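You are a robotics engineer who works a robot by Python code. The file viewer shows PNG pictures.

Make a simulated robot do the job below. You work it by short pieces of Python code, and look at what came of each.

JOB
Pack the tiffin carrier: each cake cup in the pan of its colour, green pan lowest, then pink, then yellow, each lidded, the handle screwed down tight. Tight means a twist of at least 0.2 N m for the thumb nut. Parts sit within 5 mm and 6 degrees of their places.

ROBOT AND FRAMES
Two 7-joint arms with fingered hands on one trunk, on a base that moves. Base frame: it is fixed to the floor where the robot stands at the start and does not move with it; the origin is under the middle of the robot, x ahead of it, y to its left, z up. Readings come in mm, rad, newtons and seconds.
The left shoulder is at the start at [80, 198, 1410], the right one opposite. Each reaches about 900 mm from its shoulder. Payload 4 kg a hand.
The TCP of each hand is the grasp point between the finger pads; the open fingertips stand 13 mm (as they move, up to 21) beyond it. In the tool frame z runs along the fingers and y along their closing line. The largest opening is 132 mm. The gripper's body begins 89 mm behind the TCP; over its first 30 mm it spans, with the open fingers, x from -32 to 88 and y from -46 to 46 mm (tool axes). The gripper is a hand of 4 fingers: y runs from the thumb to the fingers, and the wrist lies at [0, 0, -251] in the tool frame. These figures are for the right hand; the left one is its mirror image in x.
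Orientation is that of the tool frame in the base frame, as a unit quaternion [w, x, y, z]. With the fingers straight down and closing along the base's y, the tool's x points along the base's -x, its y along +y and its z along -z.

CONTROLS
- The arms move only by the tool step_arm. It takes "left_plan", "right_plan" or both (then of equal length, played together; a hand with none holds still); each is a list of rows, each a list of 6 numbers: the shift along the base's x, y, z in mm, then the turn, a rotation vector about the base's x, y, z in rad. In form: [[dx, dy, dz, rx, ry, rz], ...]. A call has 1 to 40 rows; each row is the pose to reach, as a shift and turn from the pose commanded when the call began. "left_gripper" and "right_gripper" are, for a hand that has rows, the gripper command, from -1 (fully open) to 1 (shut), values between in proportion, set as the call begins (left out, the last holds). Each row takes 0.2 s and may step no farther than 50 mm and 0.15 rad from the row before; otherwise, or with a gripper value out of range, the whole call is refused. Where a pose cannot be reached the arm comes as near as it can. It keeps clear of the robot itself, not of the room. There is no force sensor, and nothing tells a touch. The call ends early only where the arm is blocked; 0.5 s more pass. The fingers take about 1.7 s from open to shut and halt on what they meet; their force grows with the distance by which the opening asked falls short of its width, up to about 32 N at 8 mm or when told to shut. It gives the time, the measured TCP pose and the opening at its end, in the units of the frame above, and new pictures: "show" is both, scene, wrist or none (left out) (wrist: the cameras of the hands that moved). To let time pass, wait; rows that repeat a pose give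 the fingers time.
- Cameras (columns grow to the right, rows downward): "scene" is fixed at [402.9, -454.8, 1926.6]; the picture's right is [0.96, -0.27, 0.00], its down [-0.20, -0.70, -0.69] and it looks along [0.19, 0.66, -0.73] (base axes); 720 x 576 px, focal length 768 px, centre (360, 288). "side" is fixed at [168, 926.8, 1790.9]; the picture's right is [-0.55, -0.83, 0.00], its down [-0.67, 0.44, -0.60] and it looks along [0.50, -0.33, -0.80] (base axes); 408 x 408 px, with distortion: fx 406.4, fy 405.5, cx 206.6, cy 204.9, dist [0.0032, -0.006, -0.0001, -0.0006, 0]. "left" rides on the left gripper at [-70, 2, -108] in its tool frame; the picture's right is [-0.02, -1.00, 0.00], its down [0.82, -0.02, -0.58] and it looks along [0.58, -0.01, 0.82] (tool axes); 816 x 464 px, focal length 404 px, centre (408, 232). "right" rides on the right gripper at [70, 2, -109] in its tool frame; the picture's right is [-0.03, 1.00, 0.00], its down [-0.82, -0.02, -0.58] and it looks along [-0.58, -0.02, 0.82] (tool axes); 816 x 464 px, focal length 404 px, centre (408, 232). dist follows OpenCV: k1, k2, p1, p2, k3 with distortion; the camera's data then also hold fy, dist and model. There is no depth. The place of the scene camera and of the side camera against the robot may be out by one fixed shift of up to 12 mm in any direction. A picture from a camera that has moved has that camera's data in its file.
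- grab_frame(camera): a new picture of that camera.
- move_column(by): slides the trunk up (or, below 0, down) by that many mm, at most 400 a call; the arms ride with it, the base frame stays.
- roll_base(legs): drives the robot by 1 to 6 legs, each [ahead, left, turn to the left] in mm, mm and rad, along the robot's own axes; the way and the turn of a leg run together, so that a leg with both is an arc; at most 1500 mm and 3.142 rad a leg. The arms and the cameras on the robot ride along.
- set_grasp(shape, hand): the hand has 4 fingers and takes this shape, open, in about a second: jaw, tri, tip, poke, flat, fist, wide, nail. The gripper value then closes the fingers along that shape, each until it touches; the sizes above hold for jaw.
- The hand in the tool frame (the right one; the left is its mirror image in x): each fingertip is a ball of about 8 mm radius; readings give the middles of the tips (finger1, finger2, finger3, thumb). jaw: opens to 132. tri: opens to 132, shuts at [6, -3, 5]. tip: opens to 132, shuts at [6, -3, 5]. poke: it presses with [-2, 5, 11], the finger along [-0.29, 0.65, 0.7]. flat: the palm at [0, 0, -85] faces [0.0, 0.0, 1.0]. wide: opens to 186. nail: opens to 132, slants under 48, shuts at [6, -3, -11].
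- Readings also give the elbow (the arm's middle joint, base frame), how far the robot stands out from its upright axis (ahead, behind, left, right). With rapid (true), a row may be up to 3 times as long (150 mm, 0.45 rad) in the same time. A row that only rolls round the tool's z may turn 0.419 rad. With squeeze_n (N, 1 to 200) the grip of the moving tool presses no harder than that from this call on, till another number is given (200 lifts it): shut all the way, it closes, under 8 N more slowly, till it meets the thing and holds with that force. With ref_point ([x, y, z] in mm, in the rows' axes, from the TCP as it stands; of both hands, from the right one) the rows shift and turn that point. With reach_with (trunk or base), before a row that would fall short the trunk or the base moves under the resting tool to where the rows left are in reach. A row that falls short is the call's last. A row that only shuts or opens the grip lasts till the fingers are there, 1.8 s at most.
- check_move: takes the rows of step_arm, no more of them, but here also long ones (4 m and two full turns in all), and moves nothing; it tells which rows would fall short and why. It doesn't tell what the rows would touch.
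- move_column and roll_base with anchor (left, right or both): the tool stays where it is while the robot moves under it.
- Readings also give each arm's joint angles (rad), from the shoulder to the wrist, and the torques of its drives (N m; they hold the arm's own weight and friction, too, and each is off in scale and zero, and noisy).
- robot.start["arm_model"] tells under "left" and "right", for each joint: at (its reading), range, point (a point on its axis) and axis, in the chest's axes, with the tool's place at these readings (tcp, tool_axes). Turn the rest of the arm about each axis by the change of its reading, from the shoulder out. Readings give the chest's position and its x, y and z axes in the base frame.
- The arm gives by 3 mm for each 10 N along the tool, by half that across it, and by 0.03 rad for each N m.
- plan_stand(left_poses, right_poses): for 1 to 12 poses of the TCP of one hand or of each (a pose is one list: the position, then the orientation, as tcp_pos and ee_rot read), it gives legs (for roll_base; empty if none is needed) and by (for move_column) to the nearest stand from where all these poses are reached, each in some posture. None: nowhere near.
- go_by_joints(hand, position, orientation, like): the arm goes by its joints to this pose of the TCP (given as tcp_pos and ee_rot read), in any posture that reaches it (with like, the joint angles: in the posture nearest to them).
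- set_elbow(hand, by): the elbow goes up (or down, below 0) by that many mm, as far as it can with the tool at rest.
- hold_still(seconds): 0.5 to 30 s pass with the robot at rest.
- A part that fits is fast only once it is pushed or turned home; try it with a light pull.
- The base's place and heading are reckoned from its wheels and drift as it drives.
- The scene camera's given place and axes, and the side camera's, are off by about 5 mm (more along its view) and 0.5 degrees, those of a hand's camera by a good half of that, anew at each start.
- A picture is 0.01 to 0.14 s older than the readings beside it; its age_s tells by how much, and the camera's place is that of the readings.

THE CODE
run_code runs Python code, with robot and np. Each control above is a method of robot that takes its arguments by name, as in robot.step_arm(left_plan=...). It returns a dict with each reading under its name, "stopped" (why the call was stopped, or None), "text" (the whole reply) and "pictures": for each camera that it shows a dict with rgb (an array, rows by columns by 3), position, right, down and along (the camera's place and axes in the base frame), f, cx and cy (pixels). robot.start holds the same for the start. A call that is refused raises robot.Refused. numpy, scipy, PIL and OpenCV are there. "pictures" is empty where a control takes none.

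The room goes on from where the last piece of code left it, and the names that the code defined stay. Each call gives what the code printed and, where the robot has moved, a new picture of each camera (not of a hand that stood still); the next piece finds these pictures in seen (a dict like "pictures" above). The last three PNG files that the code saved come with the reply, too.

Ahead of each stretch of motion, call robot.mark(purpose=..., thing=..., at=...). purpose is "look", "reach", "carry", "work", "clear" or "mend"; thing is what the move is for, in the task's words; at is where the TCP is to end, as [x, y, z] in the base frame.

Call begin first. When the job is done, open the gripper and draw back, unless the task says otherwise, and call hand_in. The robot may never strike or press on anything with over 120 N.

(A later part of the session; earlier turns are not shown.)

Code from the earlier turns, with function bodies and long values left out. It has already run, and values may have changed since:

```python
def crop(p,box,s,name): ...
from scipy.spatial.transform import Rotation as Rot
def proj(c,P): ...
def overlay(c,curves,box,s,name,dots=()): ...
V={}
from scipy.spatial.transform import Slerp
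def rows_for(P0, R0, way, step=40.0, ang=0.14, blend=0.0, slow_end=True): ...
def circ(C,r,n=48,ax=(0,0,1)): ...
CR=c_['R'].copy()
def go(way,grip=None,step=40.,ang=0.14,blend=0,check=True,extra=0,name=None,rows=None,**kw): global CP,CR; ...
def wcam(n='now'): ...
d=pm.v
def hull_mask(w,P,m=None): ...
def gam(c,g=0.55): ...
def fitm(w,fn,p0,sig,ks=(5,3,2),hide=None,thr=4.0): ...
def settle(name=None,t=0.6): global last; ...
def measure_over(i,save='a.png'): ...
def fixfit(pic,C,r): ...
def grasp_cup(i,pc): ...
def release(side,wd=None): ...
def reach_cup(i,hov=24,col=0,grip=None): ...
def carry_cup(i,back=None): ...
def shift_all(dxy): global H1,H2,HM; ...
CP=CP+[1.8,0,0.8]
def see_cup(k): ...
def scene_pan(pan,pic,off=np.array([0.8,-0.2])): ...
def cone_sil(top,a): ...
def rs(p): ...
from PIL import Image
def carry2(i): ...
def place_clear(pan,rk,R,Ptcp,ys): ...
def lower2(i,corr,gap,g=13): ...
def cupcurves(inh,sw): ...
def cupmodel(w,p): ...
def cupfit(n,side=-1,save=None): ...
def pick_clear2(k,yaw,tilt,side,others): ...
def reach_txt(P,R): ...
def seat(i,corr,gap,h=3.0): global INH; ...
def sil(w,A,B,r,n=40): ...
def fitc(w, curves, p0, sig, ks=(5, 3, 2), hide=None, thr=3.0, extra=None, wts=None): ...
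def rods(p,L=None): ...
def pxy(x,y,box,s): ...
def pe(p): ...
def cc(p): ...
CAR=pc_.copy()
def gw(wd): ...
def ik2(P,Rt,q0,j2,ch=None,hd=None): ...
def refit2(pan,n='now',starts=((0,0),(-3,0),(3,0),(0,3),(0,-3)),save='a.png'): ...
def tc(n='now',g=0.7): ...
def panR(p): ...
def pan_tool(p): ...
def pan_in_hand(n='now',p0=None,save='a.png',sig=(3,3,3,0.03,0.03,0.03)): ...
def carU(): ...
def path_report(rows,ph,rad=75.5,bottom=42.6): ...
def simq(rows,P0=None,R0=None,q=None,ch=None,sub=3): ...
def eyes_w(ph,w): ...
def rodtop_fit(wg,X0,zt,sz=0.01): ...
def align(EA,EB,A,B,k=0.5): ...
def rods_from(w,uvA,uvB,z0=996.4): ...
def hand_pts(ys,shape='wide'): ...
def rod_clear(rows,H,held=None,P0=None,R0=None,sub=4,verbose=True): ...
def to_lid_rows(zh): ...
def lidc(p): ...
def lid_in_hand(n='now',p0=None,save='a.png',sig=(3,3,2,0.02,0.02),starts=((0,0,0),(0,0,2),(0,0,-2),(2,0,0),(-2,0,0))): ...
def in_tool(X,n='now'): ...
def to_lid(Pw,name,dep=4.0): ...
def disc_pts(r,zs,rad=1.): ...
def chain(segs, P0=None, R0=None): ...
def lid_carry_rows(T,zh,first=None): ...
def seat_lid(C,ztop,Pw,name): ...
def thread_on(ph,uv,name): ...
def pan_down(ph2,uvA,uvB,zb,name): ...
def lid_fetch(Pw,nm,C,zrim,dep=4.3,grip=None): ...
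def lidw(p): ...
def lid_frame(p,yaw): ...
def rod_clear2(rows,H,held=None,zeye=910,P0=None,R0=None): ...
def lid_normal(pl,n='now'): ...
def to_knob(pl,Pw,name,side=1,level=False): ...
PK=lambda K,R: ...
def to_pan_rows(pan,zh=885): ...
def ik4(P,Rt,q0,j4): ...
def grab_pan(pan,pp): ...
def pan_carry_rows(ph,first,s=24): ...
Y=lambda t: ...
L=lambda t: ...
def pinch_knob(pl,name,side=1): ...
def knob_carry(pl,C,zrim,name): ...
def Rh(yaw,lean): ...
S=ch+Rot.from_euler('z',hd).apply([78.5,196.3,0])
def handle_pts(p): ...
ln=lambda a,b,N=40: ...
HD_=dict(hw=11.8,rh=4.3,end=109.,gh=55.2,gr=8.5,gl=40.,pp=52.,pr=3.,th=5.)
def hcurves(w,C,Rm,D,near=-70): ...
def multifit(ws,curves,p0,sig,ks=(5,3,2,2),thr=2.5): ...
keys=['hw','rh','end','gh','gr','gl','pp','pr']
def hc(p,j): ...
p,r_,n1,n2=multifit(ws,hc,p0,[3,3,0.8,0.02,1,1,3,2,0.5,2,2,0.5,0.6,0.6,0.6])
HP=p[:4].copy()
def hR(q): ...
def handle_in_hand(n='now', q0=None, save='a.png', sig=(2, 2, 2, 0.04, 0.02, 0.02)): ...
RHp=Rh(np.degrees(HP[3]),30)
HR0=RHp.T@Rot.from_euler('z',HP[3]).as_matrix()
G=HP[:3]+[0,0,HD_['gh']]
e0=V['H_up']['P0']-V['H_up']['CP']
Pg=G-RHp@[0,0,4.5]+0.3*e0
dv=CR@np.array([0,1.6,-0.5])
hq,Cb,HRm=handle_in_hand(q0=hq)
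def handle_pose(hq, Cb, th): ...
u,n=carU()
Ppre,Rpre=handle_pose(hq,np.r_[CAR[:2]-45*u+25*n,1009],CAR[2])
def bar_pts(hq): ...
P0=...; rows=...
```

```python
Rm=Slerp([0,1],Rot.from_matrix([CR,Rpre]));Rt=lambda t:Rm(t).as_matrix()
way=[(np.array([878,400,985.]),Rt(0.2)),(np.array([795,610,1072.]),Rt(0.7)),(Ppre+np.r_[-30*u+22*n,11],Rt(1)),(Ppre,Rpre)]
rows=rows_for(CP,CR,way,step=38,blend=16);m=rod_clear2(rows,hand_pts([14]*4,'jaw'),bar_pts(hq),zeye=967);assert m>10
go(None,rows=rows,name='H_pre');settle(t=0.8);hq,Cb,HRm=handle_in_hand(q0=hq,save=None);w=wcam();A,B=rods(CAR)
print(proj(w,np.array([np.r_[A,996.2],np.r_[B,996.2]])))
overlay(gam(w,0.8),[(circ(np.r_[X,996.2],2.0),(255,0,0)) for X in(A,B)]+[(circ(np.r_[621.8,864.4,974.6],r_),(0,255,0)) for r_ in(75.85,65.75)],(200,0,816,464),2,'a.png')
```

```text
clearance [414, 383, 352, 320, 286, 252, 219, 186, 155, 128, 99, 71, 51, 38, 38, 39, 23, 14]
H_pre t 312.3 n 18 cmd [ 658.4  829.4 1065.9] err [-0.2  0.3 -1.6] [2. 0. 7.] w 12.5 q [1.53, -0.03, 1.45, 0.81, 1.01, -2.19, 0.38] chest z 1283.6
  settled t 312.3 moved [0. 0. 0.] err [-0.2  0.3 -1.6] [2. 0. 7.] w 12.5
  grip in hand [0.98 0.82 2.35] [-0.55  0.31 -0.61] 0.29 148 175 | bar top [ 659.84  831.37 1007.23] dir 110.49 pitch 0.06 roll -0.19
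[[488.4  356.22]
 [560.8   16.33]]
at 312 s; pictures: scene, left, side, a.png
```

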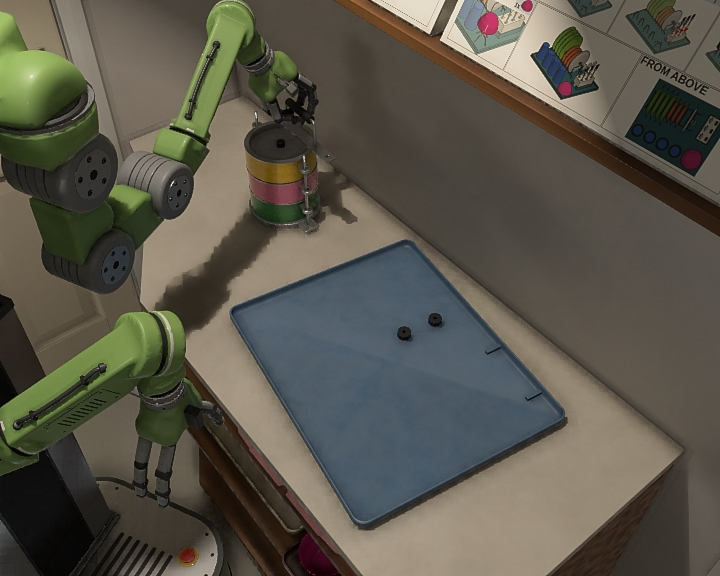

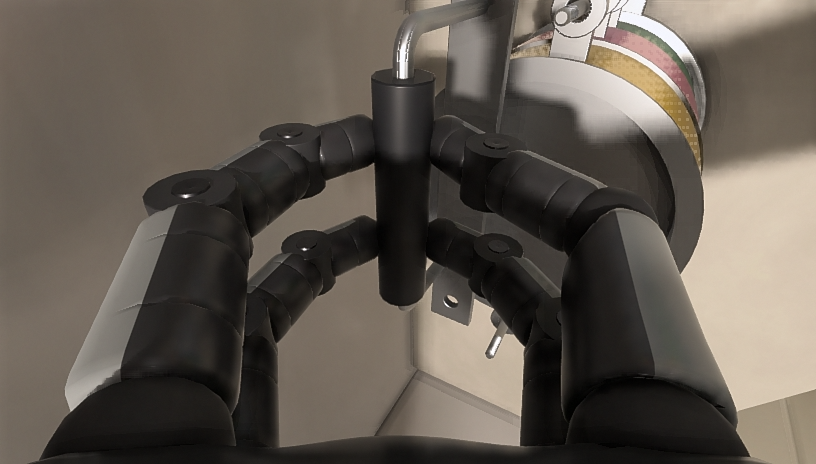

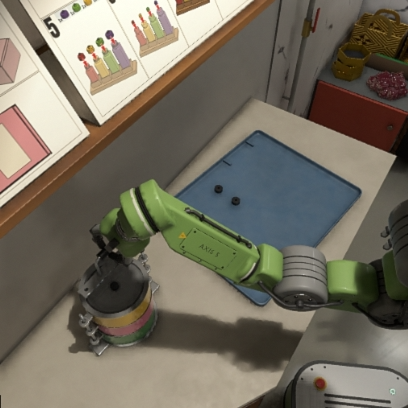

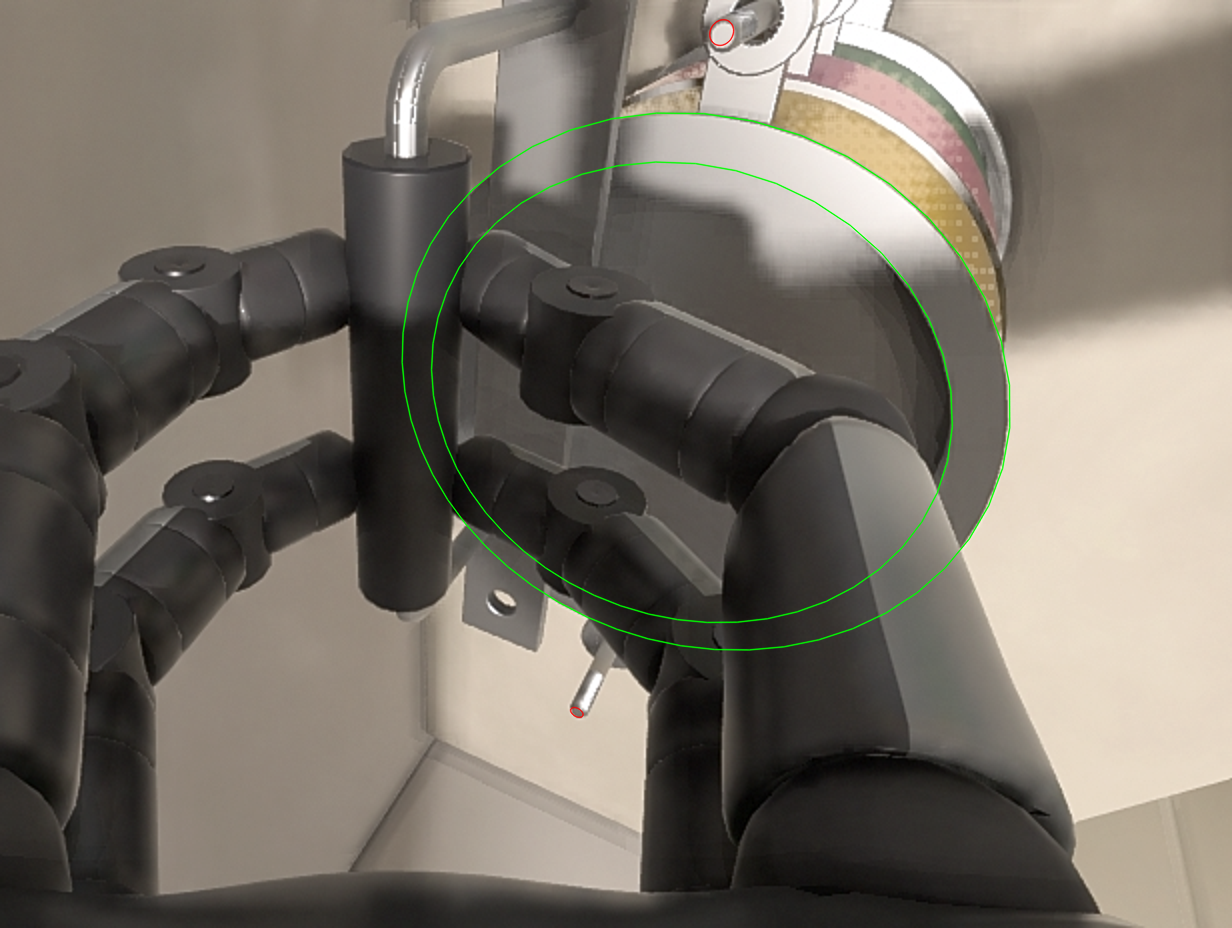

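```python
wg=gam(w,0.8);wg.pop('sm');wm=dict(wg);wg.pop('mask')
def two_rods(p):
    A_,B_=rods(p);return [circ(np.r_[A_,p[3]],2.0,24),circ(np.r_[B_,p[3]],2.0,36)]+sil(wg,np.r_[A_,p[3]-3],np.r_[A_,p[3]-22],2.94,20)+sil(wg,np.r_[B_,p[3]-3],np.r_[B_,p[3]-14],2.94,14)
pr,r_,n_,ns=fitc(wg,two_rods,np.r_[CAR[:3],996.2],[2,2,0.01,1],ks=(2,2,1.5),thr=3);print(pr,np.degrees(pr[2]),r_,n_,ns)
overlay(wg,[(c_,(255,0,0)) for c_ in two_rods(pr)],(540,0,600,45),14,'a.png');overlay(wg,[(c_,(255,0,0)) for c_ in two_rods(pr)],(420,275,520,370),10,'b.png')
def lid_world(w,L0,hq,sz=1.5):
    wm=gam(w,0.8);wm.pop('sm',None);Rm=w['R']@hR(hq);G_=w['P']+w['R']@hq[:3];C=G_-HD_['gh']*Rm[:,2]
    hide=hull_mask(wm,np.array([C+a*Rm[:,0]+b*Rm[:,1]+c*Rm[:,2] for a in(-80,110) for b in(-13,13) for c in(0,-6)]))
    hull_mask(wm,np.array([G_+a*Rm[:,0]+b*Rm[:,1]+c*Rm[:,2] for a in(-42,42) for b in(-9,9) for c in(9,-9)]),hide)
    o=[fitm(wm,lambda p:[(p[:3],75.85),(p[:3],65.75)],np.array(L0)+s_,[2,2,sz],ks=(4,2,2),hide=hide,thr=2.5) for s_ in((0,0,0),(1.5,0,0),(-1.5,0,0),(0,1.5,0),(0,-1.5,0))]
    p,r_,n_=max(o,key=lambda x:x[2]);print('  lid',p,r_,n_);return p
Lp=lid_world(w,[621.8,864.4,974.6],hq);LOFF=np.r_[pr[:2],pr[3]]-Lp;print('rods middle - lid',LOFF)
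t=tc('now',0.7)
def cvh(q): Rm=hR(q);return hcurves(t,q[:3]-HD_['gh']*Rm[:,2],Rm,HD_)
overlay(t,[(c_,(255,0,0)) for c_ in cvh(hq)],(360,0,540,340),4,'c.png')
```

```text
[620.54 864.96   1.92 995.72] 109.90122016507462 0.12 106 [22, 37, 14, 20, 13, 14]
  lid [621.85 864.95 974.11] 0.13 78
rods middle - lid [-1.31  0.01 21.61]
at 312 s; pictures: a.png, b.png, c.png
```

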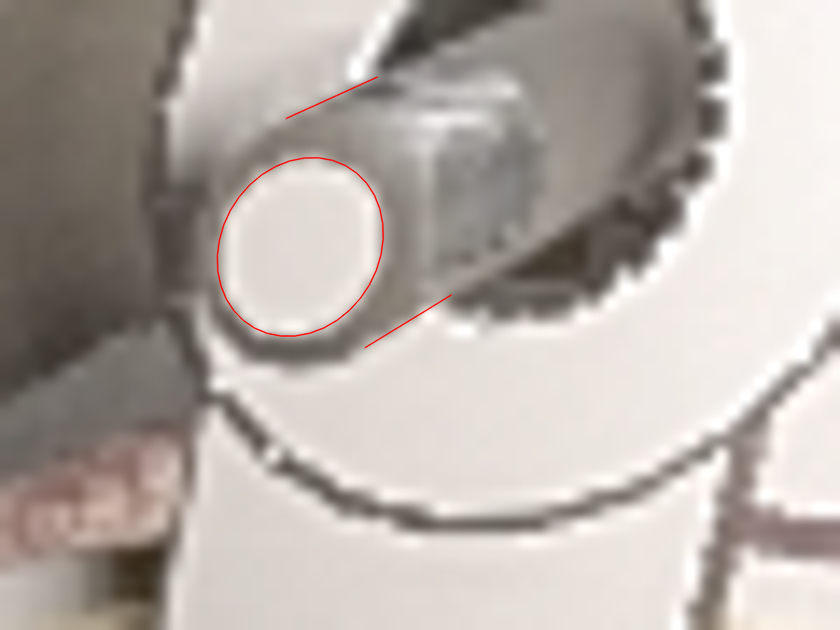

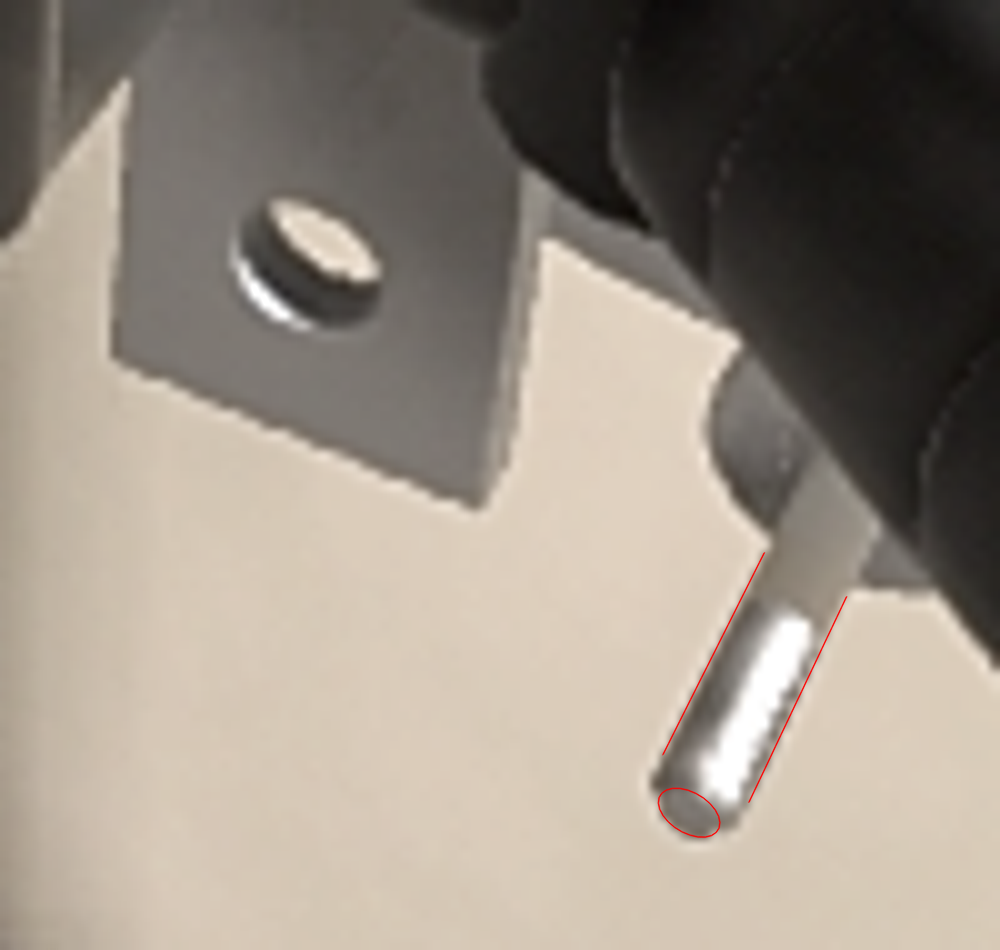

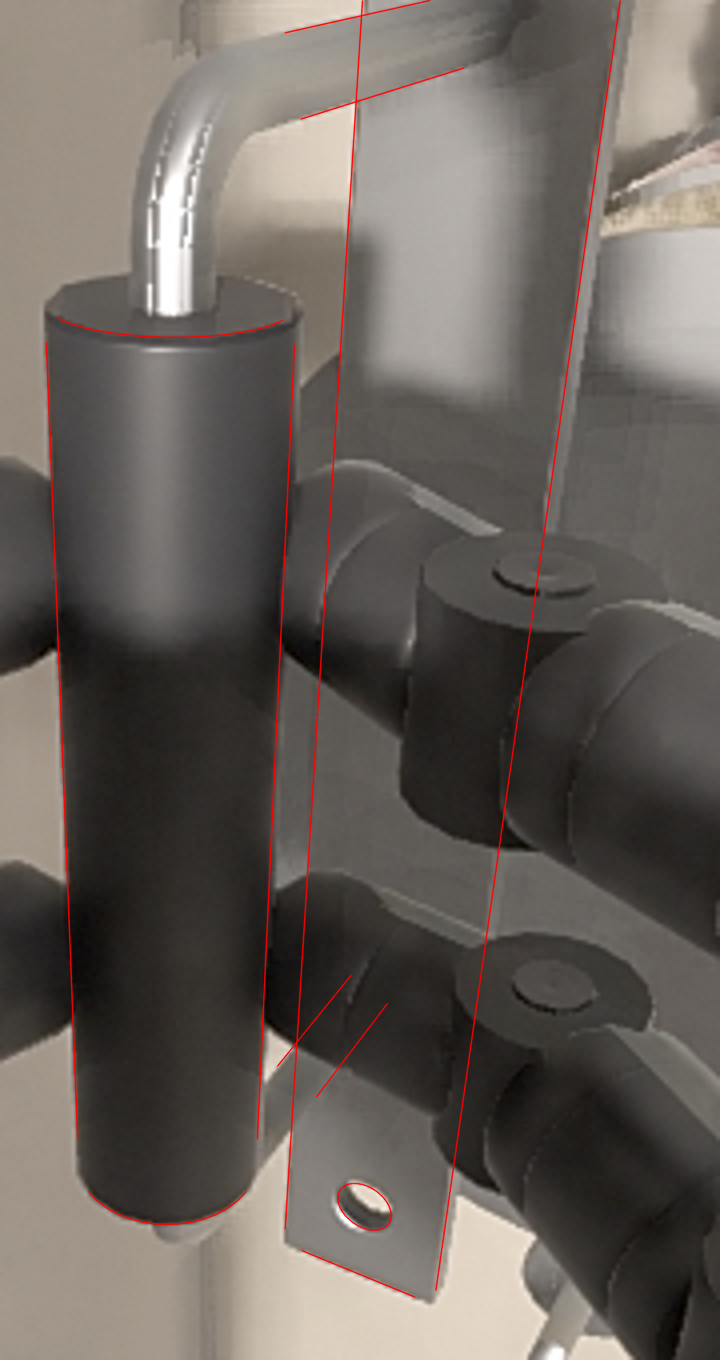

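```python
t=tc('H_pre');Image.fromarray(t['rgb']).resize((1632,928),Image.BICUBIC).save('a.png')
s=robot.grab_frame(camera='scene');print(s.keys())
p=s['pictures']['scene'] if 'pictures' in s else s
Image.fromarray(p['rgb']).resize((1440,1152),Image.BICUBIC).save('b.png')
s=robot.grab_frame(camera='side');p=s['pictures']['side'] if 'pictures' in s else s
Image.fromarray(p['rgb']).resize((1224,1224),Image.BICUBIC).save('c.png')
```

```text
dict_keys(['stopped', 'text', 'taken', 'pictures'])
at 312 s; pictures: a.png, b.png, c.png
```

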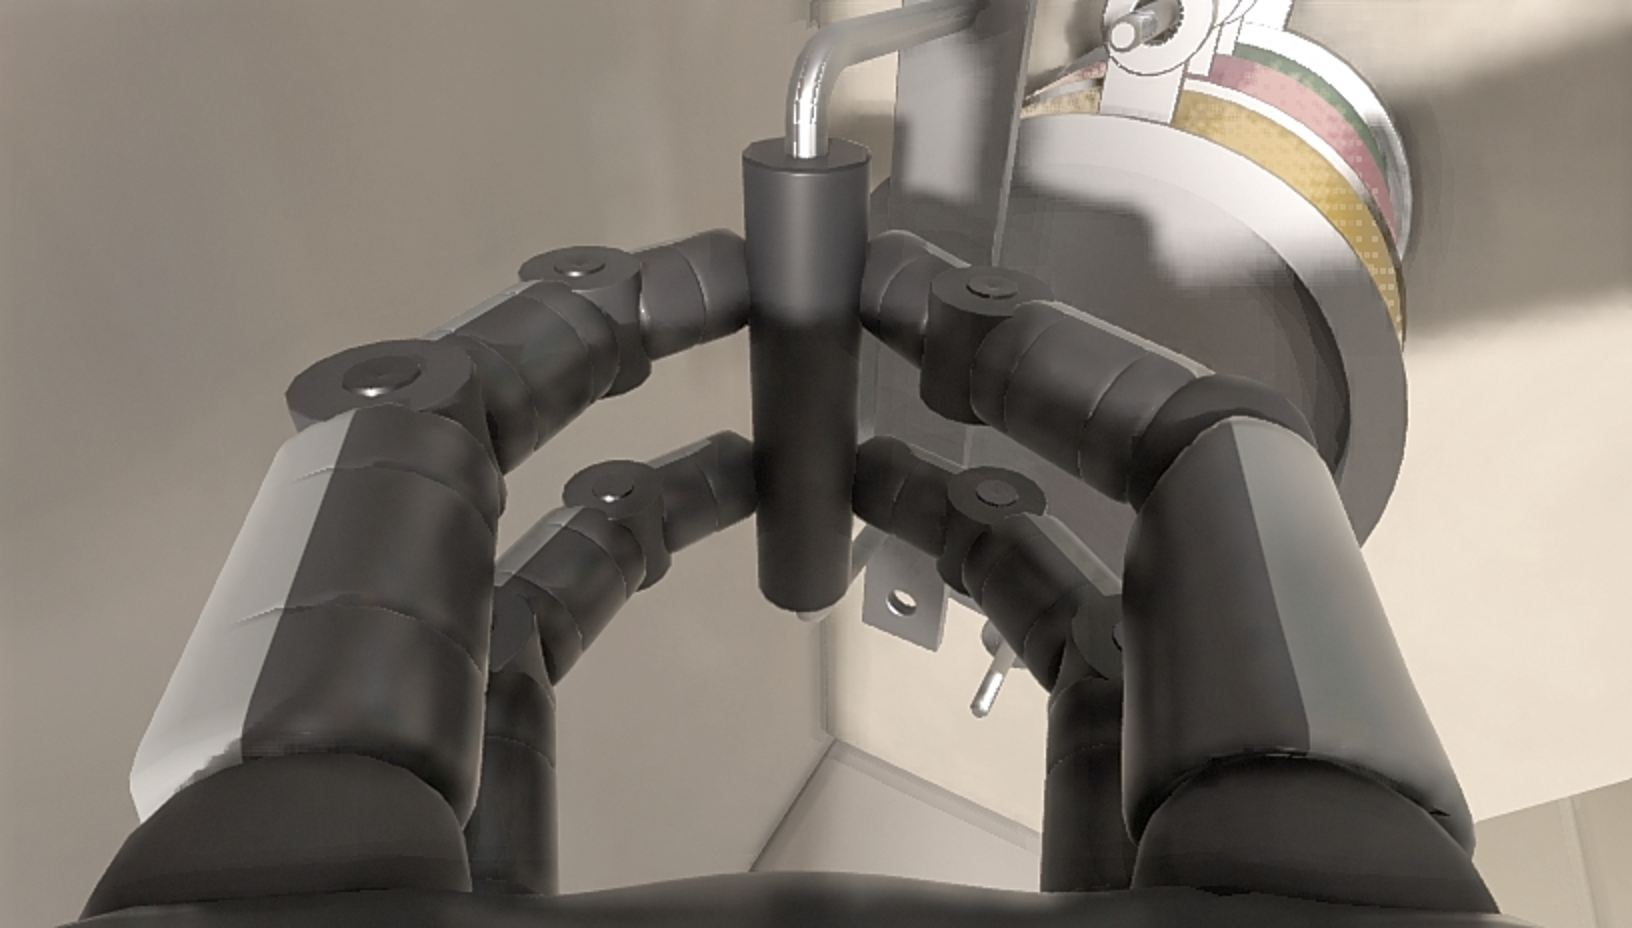

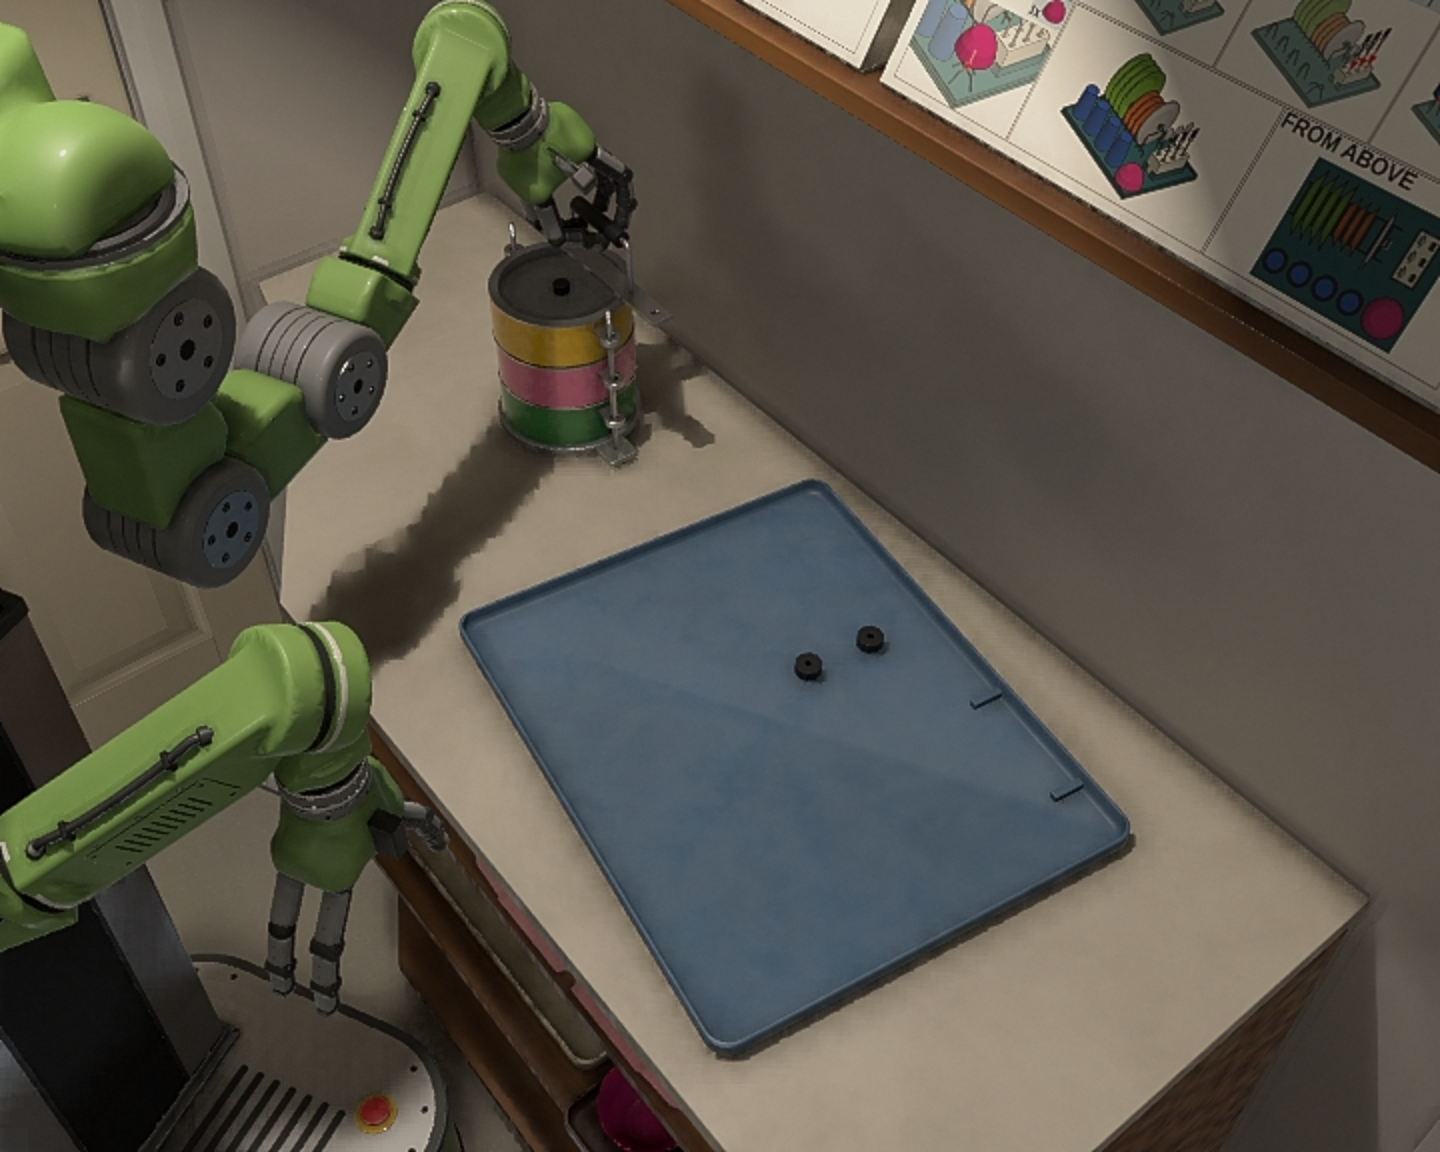

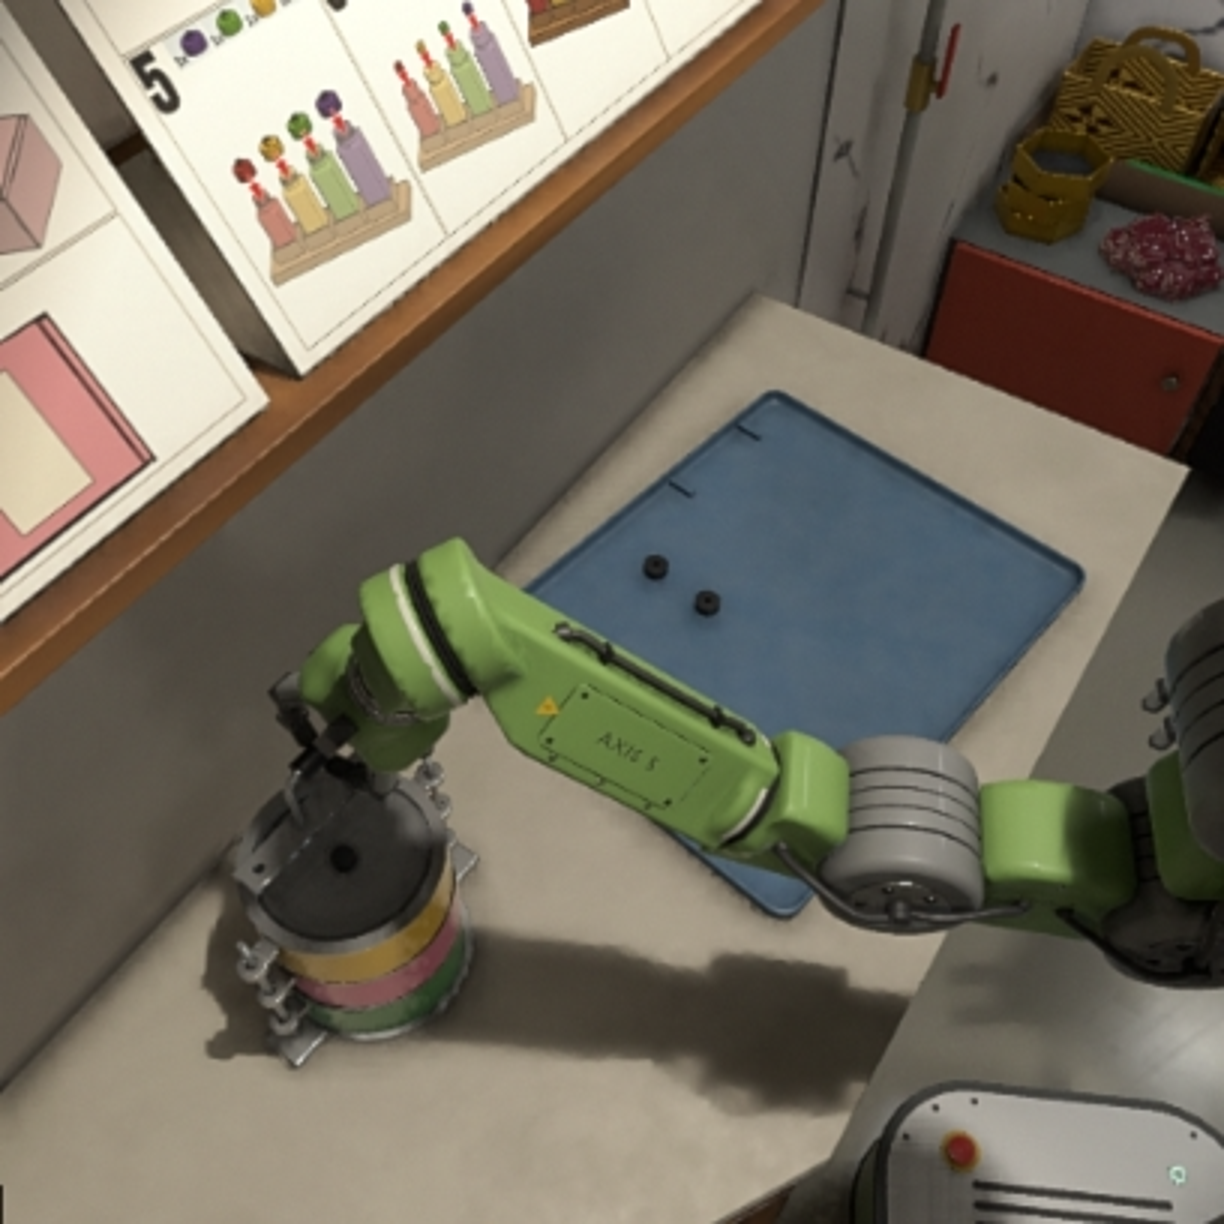

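```python
w=wcam('H_pre');Cb0=w['P']+w['R']@hq[:3]-HD_['gh']*(w['R']@hR(hq))[:,2];print(Cb0)
e=V['H_pre']['P0']-CP
tgt=np.r_[pr[:2],1004.8]
dP=tgt-Cb0+0.5*e
dR=Rot.from_euler('z',np.radians(-0.55)+0.5*0.007).as_matrix()
print(dP)
robot.mark(purpose='carry',thing='handle',at=[float(x) for x in (CP+dP+[0,0,-24])])
go([(CP+dP,dR@CR)],step=16,name='H_over')
settle()
hq,Cb,HRm=handle_in_hand('H_over',hq,'a.png')
Lq=lid_world(wcam('H_over'),Lp,hq);print('rods mid',Lq+LOFF,'bar-rods',Cb-(Lq+LOFF))
crop(tc('H_over'),(380,240,540,380),7,'b.png')
Image.fromarray(tc('H_over')['rgb']).resize((1632,928),Image.BICUBIC).save('c.png')
```

```text
[ 659.84  831.37 1007.23]
[-39.39  33.75  -3.24]
H_over t 314.2 n 5 cmd [ 619.   863.1 1062.7] err [ 1.3 -0.5 -0.4] [1. 1. 4.] w 12.5 q [1.65, -0.03, 1.46, 0.79, 1.08, -2.22, 0.3] chest z 1282.2
  settled t 314.2 moved [0. 0. 0.] err [ 1.3 -0.5 -0.4] [1. 1. 4.] w 12.5
  grip in hand [1.01 0.84 2.37] [-0.42  0.27 -0.6 ] 0.3 141 172 | bar top [ 621.78  864.22 1005.17] dir 109.9 pitch 0.01 roll -0.01
  lid [622.61 865.2  974.53] 0.13 70
rods mid [621.3  865.21 996.14] bar-rods [ 0.48 -0.99  9.03]
at 314 s; pictures: scene, left, side, a.png, b.png, c.png
```

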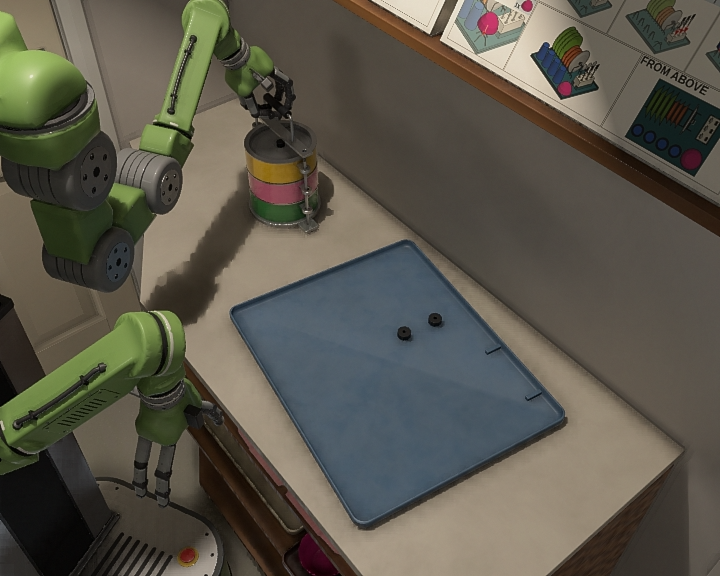

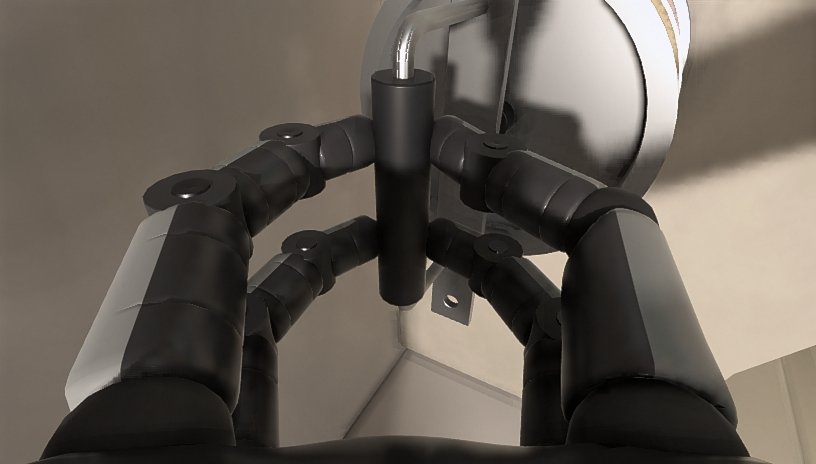

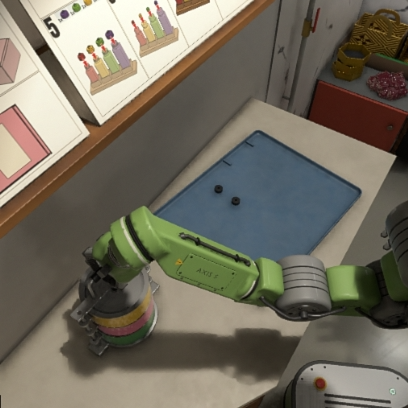

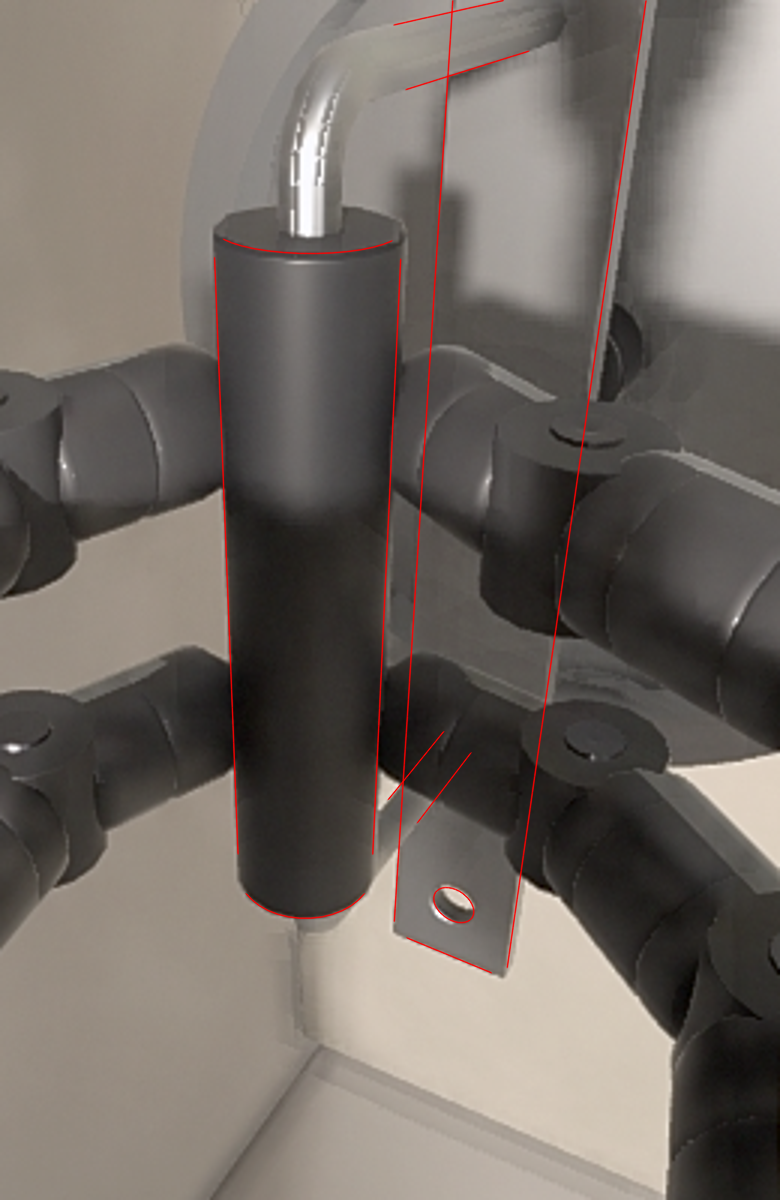

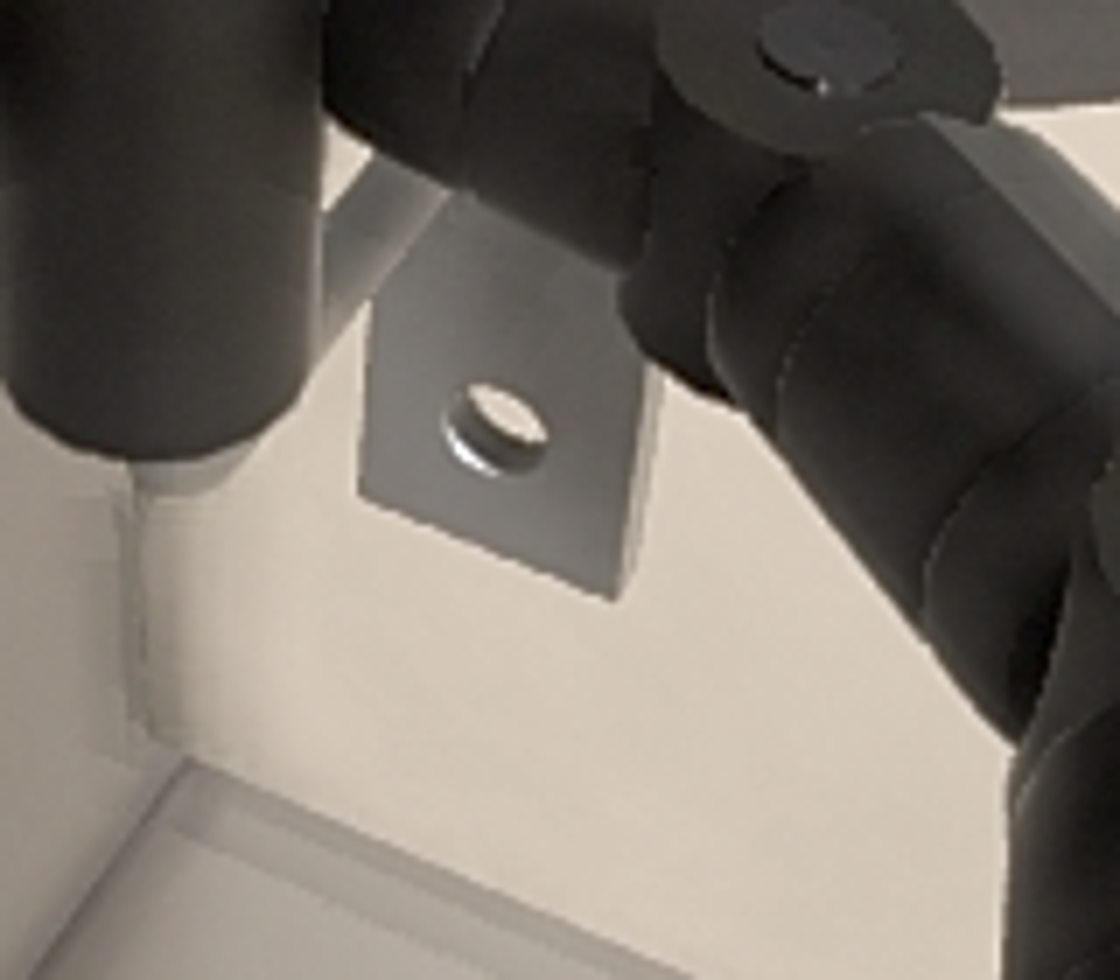

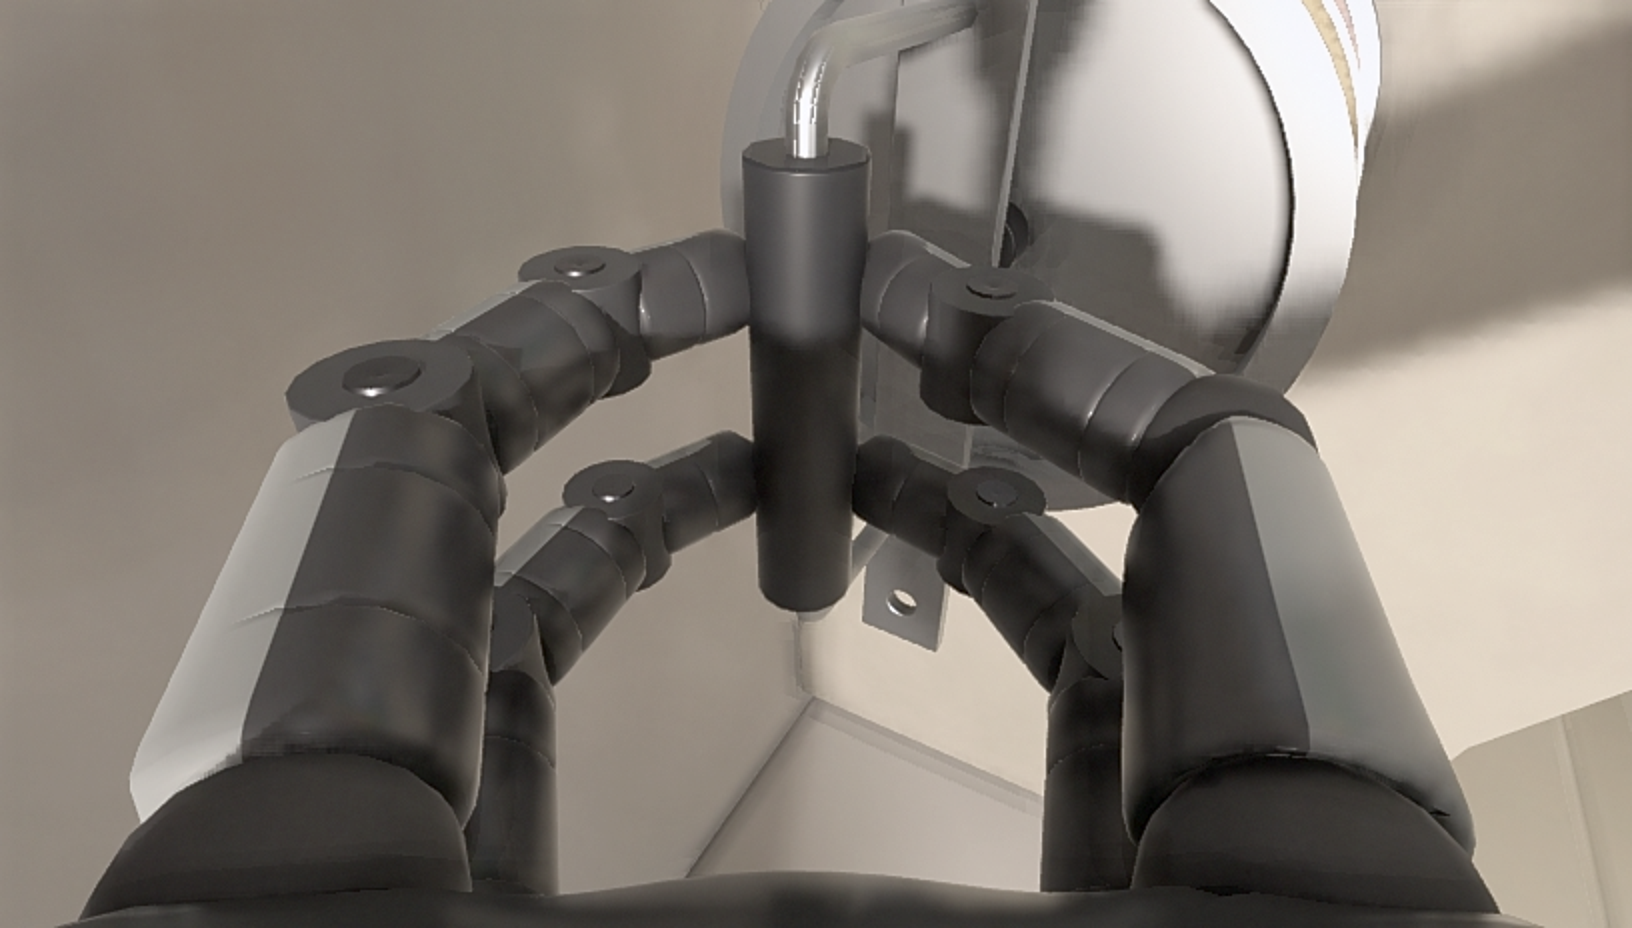

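```python
tq0=V['now']['tq'].copy()
dR=Rot.from_euler('z',0.002).as_matrix()
rows=chain([([(CP+[0.15,0.75,-3],dR@CR)],dict(step=3,slow_end=False)),([(CP+[0.15,0.75,-10],dR@CR)],dict(step=2.0,slow_end=False))])
go(None,rows=rows,name='H_in')
hq,Cb,HRm=handle_in_hand('H_in',hq,None)
Lq=lid_world(wcam('H_in'),Lp,hq);print('rods mid',Lq+LOFF,'bar-rods',Cb-(Lq+LOFF),'dtq',V['now']['tq']-tq0)
crop(tc('H_in'),(380,240,540,380),7,'b.png')
crop(seen['scene'] if False else robot.grab_frame(camera='scene')['pictures']['scene'],(230,90,350,200),8,'a.png')
```

```text
H_in t 315.9 n 6 cmd [ 619.2  863.9 1052.7] err [ 0.3  0.3 -1.8] [1. 0. 2.] w 12.5 q [1.66, -0.04, 1.43, 0.81, 1.06, -2.19, 0.27] chest z 1282.2
  grip in hand [1.04 0.86 2.42] [-0.54  0.33 -0.6 ] 0.32 136 179 | bar top [621.17 865.89 993.78] dir 109.98 pitch 0.03 roll -0.18
  lid [621.91 864.96 973.73] 0.11 67
rods mid [620.6  864.97 995.34] bar-rods [ 0.58  0.92 -1.56] dtq [ 0.49  0.44 -0.22 -0.53  0.07 -0.04 -0.02]
at 316 s; pictures: scene, left, side, b.png, a.png
```

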